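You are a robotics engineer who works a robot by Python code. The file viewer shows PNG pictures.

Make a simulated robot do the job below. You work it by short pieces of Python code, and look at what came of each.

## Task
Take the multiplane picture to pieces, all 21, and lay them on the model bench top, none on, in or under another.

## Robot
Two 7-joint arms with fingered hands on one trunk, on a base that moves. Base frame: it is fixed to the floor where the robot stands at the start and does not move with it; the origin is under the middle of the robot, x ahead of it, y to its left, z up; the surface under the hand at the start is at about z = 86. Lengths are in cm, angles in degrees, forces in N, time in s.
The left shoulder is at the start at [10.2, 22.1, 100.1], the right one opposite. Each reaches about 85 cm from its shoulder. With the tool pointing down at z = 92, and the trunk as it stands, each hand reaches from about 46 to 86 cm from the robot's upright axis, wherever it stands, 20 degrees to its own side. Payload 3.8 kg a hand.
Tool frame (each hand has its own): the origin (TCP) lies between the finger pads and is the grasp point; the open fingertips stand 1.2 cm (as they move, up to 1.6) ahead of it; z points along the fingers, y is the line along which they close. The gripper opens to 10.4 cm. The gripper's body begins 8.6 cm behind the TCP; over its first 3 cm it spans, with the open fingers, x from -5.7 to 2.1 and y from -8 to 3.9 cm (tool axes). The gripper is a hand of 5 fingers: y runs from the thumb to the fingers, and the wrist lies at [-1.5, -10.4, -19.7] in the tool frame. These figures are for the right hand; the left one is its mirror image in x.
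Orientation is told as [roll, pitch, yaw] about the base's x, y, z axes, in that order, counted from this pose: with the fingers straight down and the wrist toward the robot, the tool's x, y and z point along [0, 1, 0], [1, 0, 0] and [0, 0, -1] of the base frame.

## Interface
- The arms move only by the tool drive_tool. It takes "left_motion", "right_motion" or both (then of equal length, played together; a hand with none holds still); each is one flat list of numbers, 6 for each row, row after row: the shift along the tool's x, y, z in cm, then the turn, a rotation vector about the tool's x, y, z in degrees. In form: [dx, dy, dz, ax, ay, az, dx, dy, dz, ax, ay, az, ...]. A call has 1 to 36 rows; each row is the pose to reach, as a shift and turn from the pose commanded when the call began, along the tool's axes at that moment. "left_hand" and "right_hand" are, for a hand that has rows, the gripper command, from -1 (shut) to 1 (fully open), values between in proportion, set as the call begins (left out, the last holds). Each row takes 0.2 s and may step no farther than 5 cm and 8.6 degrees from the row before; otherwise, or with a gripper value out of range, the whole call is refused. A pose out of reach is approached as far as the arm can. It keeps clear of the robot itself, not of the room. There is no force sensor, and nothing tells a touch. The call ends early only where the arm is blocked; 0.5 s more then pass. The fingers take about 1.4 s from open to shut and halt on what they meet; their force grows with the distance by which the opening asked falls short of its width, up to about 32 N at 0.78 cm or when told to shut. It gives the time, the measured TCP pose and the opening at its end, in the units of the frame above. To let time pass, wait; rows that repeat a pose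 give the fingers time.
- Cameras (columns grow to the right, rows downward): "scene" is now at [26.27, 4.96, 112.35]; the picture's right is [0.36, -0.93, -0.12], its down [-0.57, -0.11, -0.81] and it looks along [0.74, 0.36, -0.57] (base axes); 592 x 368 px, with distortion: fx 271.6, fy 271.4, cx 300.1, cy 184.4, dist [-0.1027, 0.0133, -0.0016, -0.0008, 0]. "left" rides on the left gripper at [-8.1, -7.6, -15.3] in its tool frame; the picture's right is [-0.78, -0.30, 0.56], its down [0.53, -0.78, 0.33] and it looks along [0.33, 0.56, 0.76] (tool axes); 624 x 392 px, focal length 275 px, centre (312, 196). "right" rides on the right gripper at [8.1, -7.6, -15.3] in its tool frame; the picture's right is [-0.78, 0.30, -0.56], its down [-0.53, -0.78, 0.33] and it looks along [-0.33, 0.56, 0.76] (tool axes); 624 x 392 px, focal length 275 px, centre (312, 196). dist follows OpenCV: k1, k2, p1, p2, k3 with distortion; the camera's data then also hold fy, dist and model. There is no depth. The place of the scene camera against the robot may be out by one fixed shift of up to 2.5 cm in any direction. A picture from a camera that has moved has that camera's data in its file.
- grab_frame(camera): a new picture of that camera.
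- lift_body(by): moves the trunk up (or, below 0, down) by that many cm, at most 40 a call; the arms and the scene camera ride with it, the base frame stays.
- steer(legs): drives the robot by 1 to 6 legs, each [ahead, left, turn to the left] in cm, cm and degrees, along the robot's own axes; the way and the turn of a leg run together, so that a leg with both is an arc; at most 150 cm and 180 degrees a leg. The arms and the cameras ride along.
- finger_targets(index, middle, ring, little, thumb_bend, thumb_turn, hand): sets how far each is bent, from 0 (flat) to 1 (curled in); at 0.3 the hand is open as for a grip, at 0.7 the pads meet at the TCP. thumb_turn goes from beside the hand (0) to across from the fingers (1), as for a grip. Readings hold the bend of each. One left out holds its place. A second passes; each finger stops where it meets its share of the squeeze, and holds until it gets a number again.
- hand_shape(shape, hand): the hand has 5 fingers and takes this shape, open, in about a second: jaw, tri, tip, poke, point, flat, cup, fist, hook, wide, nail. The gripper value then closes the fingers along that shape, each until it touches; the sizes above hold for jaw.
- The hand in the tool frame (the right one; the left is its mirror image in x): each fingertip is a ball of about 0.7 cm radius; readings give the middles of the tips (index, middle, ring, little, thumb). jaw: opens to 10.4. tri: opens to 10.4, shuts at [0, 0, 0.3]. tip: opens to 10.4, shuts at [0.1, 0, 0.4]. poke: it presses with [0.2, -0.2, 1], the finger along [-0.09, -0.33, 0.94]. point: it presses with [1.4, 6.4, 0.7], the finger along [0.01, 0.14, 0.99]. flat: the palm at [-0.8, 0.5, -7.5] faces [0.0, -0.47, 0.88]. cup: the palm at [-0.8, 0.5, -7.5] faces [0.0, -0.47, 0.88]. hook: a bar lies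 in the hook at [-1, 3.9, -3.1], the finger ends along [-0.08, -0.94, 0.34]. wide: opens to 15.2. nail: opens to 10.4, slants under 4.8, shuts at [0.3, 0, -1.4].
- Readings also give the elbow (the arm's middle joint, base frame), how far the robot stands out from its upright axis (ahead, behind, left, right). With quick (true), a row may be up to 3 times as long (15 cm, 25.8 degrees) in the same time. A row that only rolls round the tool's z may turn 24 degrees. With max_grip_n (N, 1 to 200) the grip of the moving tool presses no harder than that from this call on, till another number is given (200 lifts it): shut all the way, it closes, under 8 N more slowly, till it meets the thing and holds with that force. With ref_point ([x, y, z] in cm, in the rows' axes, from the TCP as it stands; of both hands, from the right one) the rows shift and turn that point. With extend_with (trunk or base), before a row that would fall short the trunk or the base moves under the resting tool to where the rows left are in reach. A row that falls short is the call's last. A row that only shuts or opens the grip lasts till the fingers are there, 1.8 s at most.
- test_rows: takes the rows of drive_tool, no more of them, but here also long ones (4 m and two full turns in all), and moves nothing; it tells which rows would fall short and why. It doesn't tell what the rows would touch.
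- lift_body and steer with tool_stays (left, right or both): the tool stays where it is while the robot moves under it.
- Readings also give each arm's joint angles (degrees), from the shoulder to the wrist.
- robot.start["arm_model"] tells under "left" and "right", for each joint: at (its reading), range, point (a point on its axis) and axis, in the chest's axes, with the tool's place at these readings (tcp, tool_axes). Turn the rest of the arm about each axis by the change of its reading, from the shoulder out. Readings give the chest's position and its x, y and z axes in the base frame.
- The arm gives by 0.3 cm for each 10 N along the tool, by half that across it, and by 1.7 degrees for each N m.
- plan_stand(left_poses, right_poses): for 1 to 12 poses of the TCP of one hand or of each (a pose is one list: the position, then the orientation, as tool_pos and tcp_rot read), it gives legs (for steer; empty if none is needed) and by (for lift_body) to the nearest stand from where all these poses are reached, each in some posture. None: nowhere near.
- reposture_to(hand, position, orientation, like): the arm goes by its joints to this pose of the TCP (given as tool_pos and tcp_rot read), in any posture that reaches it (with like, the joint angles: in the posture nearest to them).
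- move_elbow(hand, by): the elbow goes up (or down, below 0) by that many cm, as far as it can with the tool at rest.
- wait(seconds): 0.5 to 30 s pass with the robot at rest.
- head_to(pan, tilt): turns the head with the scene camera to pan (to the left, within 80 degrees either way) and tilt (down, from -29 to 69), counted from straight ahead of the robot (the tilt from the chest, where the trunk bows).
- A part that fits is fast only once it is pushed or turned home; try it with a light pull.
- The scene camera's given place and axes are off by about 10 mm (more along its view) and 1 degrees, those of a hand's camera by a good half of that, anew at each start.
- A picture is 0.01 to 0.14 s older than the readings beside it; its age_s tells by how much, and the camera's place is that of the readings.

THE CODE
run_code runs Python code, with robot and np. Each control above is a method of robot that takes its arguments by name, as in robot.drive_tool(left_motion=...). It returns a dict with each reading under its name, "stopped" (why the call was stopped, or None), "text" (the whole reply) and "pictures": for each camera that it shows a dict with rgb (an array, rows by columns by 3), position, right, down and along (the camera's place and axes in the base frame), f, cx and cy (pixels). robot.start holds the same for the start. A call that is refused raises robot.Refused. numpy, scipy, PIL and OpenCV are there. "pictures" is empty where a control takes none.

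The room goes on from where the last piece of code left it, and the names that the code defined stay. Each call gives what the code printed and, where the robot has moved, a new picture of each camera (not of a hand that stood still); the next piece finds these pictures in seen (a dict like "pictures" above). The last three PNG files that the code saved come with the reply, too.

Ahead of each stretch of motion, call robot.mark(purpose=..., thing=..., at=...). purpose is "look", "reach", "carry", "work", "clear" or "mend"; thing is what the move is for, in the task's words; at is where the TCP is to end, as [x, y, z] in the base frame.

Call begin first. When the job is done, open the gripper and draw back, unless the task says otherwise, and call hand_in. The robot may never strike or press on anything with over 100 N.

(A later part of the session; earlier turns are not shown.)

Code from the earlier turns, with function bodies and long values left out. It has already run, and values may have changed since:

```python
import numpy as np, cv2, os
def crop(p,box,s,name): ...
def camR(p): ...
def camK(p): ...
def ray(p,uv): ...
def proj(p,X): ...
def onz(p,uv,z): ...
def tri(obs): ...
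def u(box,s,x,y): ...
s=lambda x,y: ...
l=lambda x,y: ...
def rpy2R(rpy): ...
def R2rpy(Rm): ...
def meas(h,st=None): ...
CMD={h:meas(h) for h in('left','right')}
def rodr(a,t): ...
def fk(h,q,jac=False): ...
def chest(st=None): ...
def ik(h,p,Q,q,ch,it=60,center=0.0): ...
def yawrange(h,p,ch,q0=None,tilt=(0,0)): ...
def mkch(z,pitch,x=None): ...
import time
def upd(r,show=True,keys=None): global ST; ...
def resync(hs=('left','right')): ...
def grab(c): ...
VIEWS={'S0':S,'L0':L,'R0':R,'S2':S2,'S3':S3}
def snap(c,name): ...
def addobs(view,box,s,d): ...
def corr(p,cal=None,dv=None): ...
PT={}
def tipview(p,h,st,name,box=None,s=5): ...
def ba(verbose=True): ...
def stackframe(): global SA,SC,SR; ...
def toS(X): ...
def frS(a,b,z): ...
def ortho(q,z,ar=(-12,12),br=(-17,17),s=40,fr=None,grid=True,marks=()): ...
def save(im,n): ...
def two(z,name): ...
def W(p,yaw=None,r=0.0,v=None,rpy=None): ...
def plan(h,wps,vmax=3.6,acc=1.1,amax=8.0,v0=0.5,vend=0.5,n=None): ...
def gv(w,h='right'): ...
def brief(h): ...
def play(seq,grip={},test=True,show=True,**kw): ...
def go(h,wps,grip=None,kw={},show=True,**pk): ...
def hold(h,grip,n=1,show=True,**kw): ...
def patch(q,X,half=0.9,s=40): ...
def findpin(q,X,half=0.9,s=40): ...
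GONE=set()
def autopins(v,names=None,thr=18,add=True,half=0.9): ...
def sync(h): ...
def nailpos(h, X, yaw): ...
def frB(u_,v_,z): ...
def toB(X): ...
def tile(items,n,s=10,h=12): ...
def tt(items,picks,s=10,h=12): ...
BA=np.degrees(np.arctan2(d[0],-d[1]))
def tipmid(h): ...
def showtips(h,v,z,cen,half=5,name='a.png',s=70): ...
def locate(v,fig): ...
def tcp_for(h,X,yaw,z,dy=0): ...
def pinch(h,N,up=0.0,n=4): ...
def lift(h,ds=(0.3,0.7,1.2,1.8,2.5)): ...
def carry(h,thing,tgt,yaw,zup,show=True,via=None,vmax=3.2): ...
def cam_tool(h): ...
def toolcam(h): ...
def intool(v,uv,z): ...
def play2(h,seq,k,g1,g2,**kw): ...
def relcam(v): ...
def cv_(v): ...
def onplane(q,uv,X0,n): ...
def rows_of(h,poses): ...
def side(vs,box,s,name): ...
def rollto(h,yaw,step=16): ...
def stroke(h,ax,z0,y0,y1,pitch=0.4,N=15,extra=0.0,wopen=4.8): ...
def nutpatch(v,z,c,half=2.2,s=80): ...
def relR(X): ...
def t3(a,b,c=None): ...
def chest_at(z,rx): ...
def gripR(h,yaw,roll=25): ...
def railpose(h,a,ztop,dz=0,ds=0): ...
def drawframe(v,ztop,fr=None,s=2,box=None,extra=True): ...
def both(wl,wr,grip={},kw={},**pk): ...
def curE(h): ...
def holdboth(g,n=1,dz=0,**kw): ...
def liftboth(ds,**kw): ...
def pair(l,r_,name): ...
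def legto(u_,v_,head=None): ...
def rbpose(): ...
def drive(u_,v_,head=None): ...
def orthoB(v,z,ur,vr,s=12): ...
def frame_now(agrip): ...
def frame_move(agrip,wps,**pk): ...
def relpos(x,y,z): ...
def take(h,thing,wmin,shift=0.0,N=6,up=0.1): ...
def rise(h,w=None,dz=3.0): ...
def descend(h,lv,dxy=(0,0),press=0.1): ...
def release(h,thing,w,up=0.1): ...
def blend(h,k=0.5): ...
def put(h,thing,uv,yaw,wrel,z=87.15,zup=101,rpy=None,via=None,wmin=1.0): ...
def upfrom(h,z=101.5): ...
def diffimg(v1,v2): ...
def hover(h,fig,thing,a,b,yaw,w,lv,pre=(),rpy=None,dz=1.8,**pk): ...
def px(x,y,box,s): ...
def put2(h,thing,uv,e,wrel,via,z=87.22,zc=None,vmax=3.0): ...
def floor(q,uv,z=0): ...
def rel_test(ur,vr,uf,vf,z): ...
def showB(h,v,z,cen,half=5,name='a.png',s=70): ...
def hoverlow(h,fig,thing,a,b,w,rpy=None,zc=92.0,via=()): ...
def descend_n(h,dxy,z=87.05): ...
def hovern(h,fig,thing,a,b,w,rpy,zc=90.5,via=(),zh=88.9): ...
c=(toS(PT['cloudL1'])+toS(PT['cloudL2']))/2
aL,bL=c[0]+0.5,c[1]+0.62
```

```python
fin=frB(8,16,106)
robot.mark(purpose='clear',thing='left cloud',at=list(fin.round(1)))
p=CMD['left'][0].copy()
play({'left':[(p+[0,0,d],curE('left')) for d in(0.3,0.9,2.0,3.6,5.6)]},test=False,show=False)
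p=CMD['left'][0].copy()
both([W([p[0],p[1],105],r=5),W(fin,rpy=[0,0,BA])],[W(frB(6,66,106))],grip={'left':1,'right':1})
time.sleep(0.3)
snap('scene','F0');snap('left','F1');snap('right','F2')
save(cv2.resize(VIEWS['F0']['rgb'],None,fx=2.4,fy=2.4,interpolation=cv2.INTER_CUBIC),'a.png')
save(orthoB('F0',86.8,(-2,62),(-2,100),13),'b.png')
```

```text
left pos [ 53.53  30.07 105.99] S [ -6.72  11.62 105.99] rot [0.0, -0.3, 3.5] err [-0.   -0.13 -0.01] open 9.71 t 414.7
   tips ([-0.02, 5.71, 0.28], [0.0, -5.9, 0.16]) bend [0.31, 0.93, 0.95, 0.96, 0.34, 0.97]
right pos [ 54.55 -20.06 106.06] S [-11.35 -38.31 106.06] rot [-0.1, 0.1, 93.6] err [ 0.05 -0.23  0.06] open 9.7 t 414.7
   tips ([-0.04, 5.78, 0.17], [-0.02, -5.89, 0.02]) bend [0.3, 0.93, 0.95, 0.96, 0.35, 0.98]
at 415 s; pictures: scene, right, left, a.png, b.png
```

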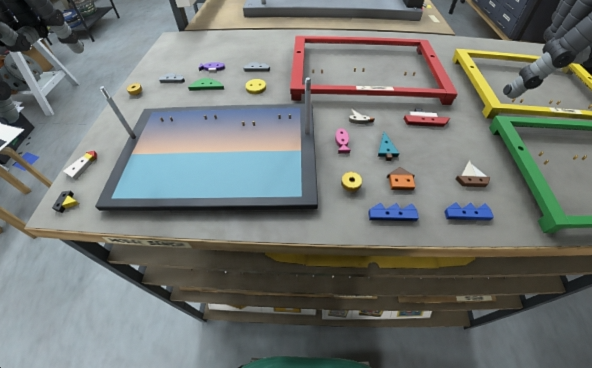

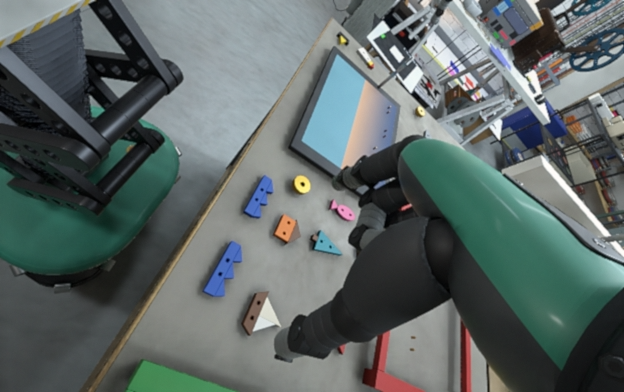

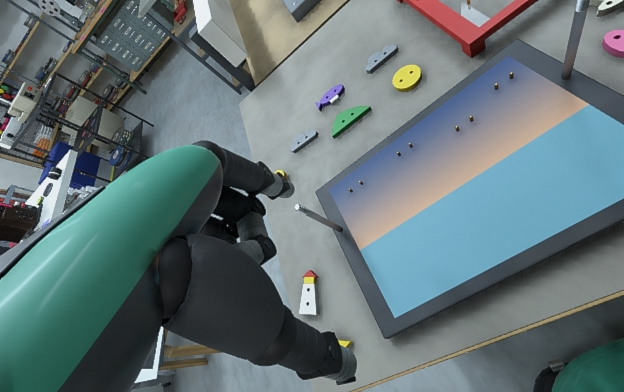

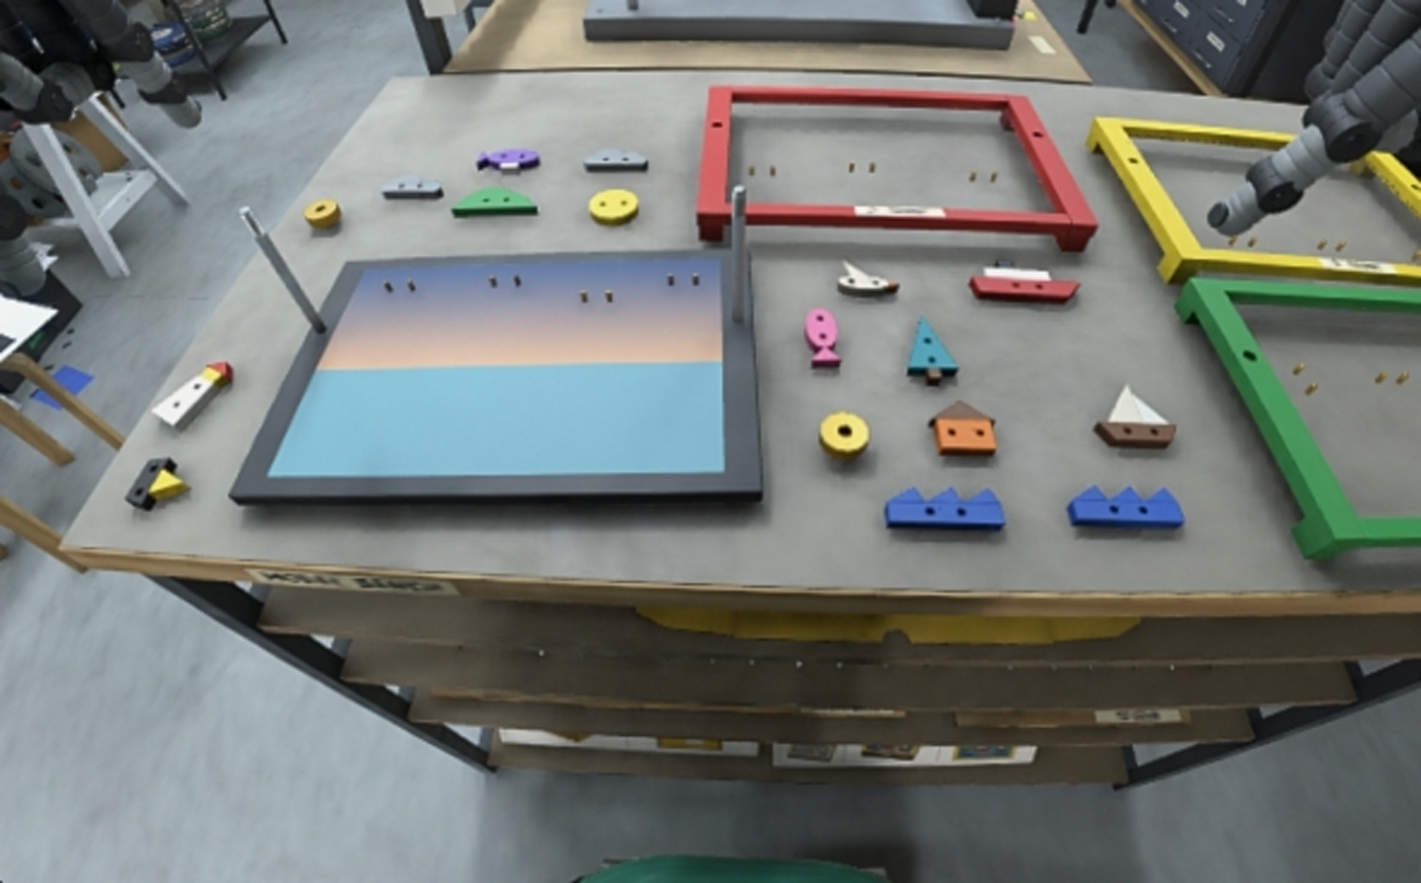

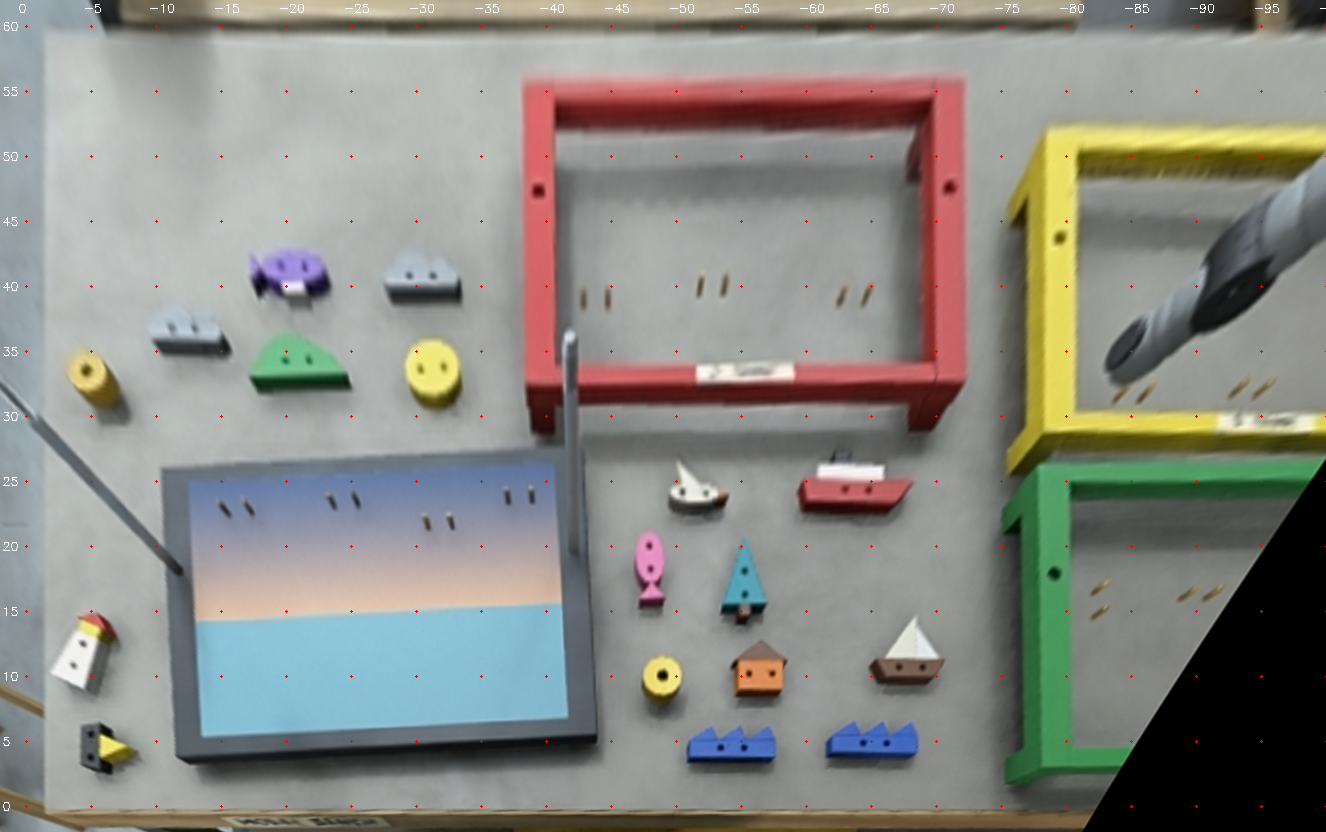

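Request:
hand_in()

```text
Handed in.
```

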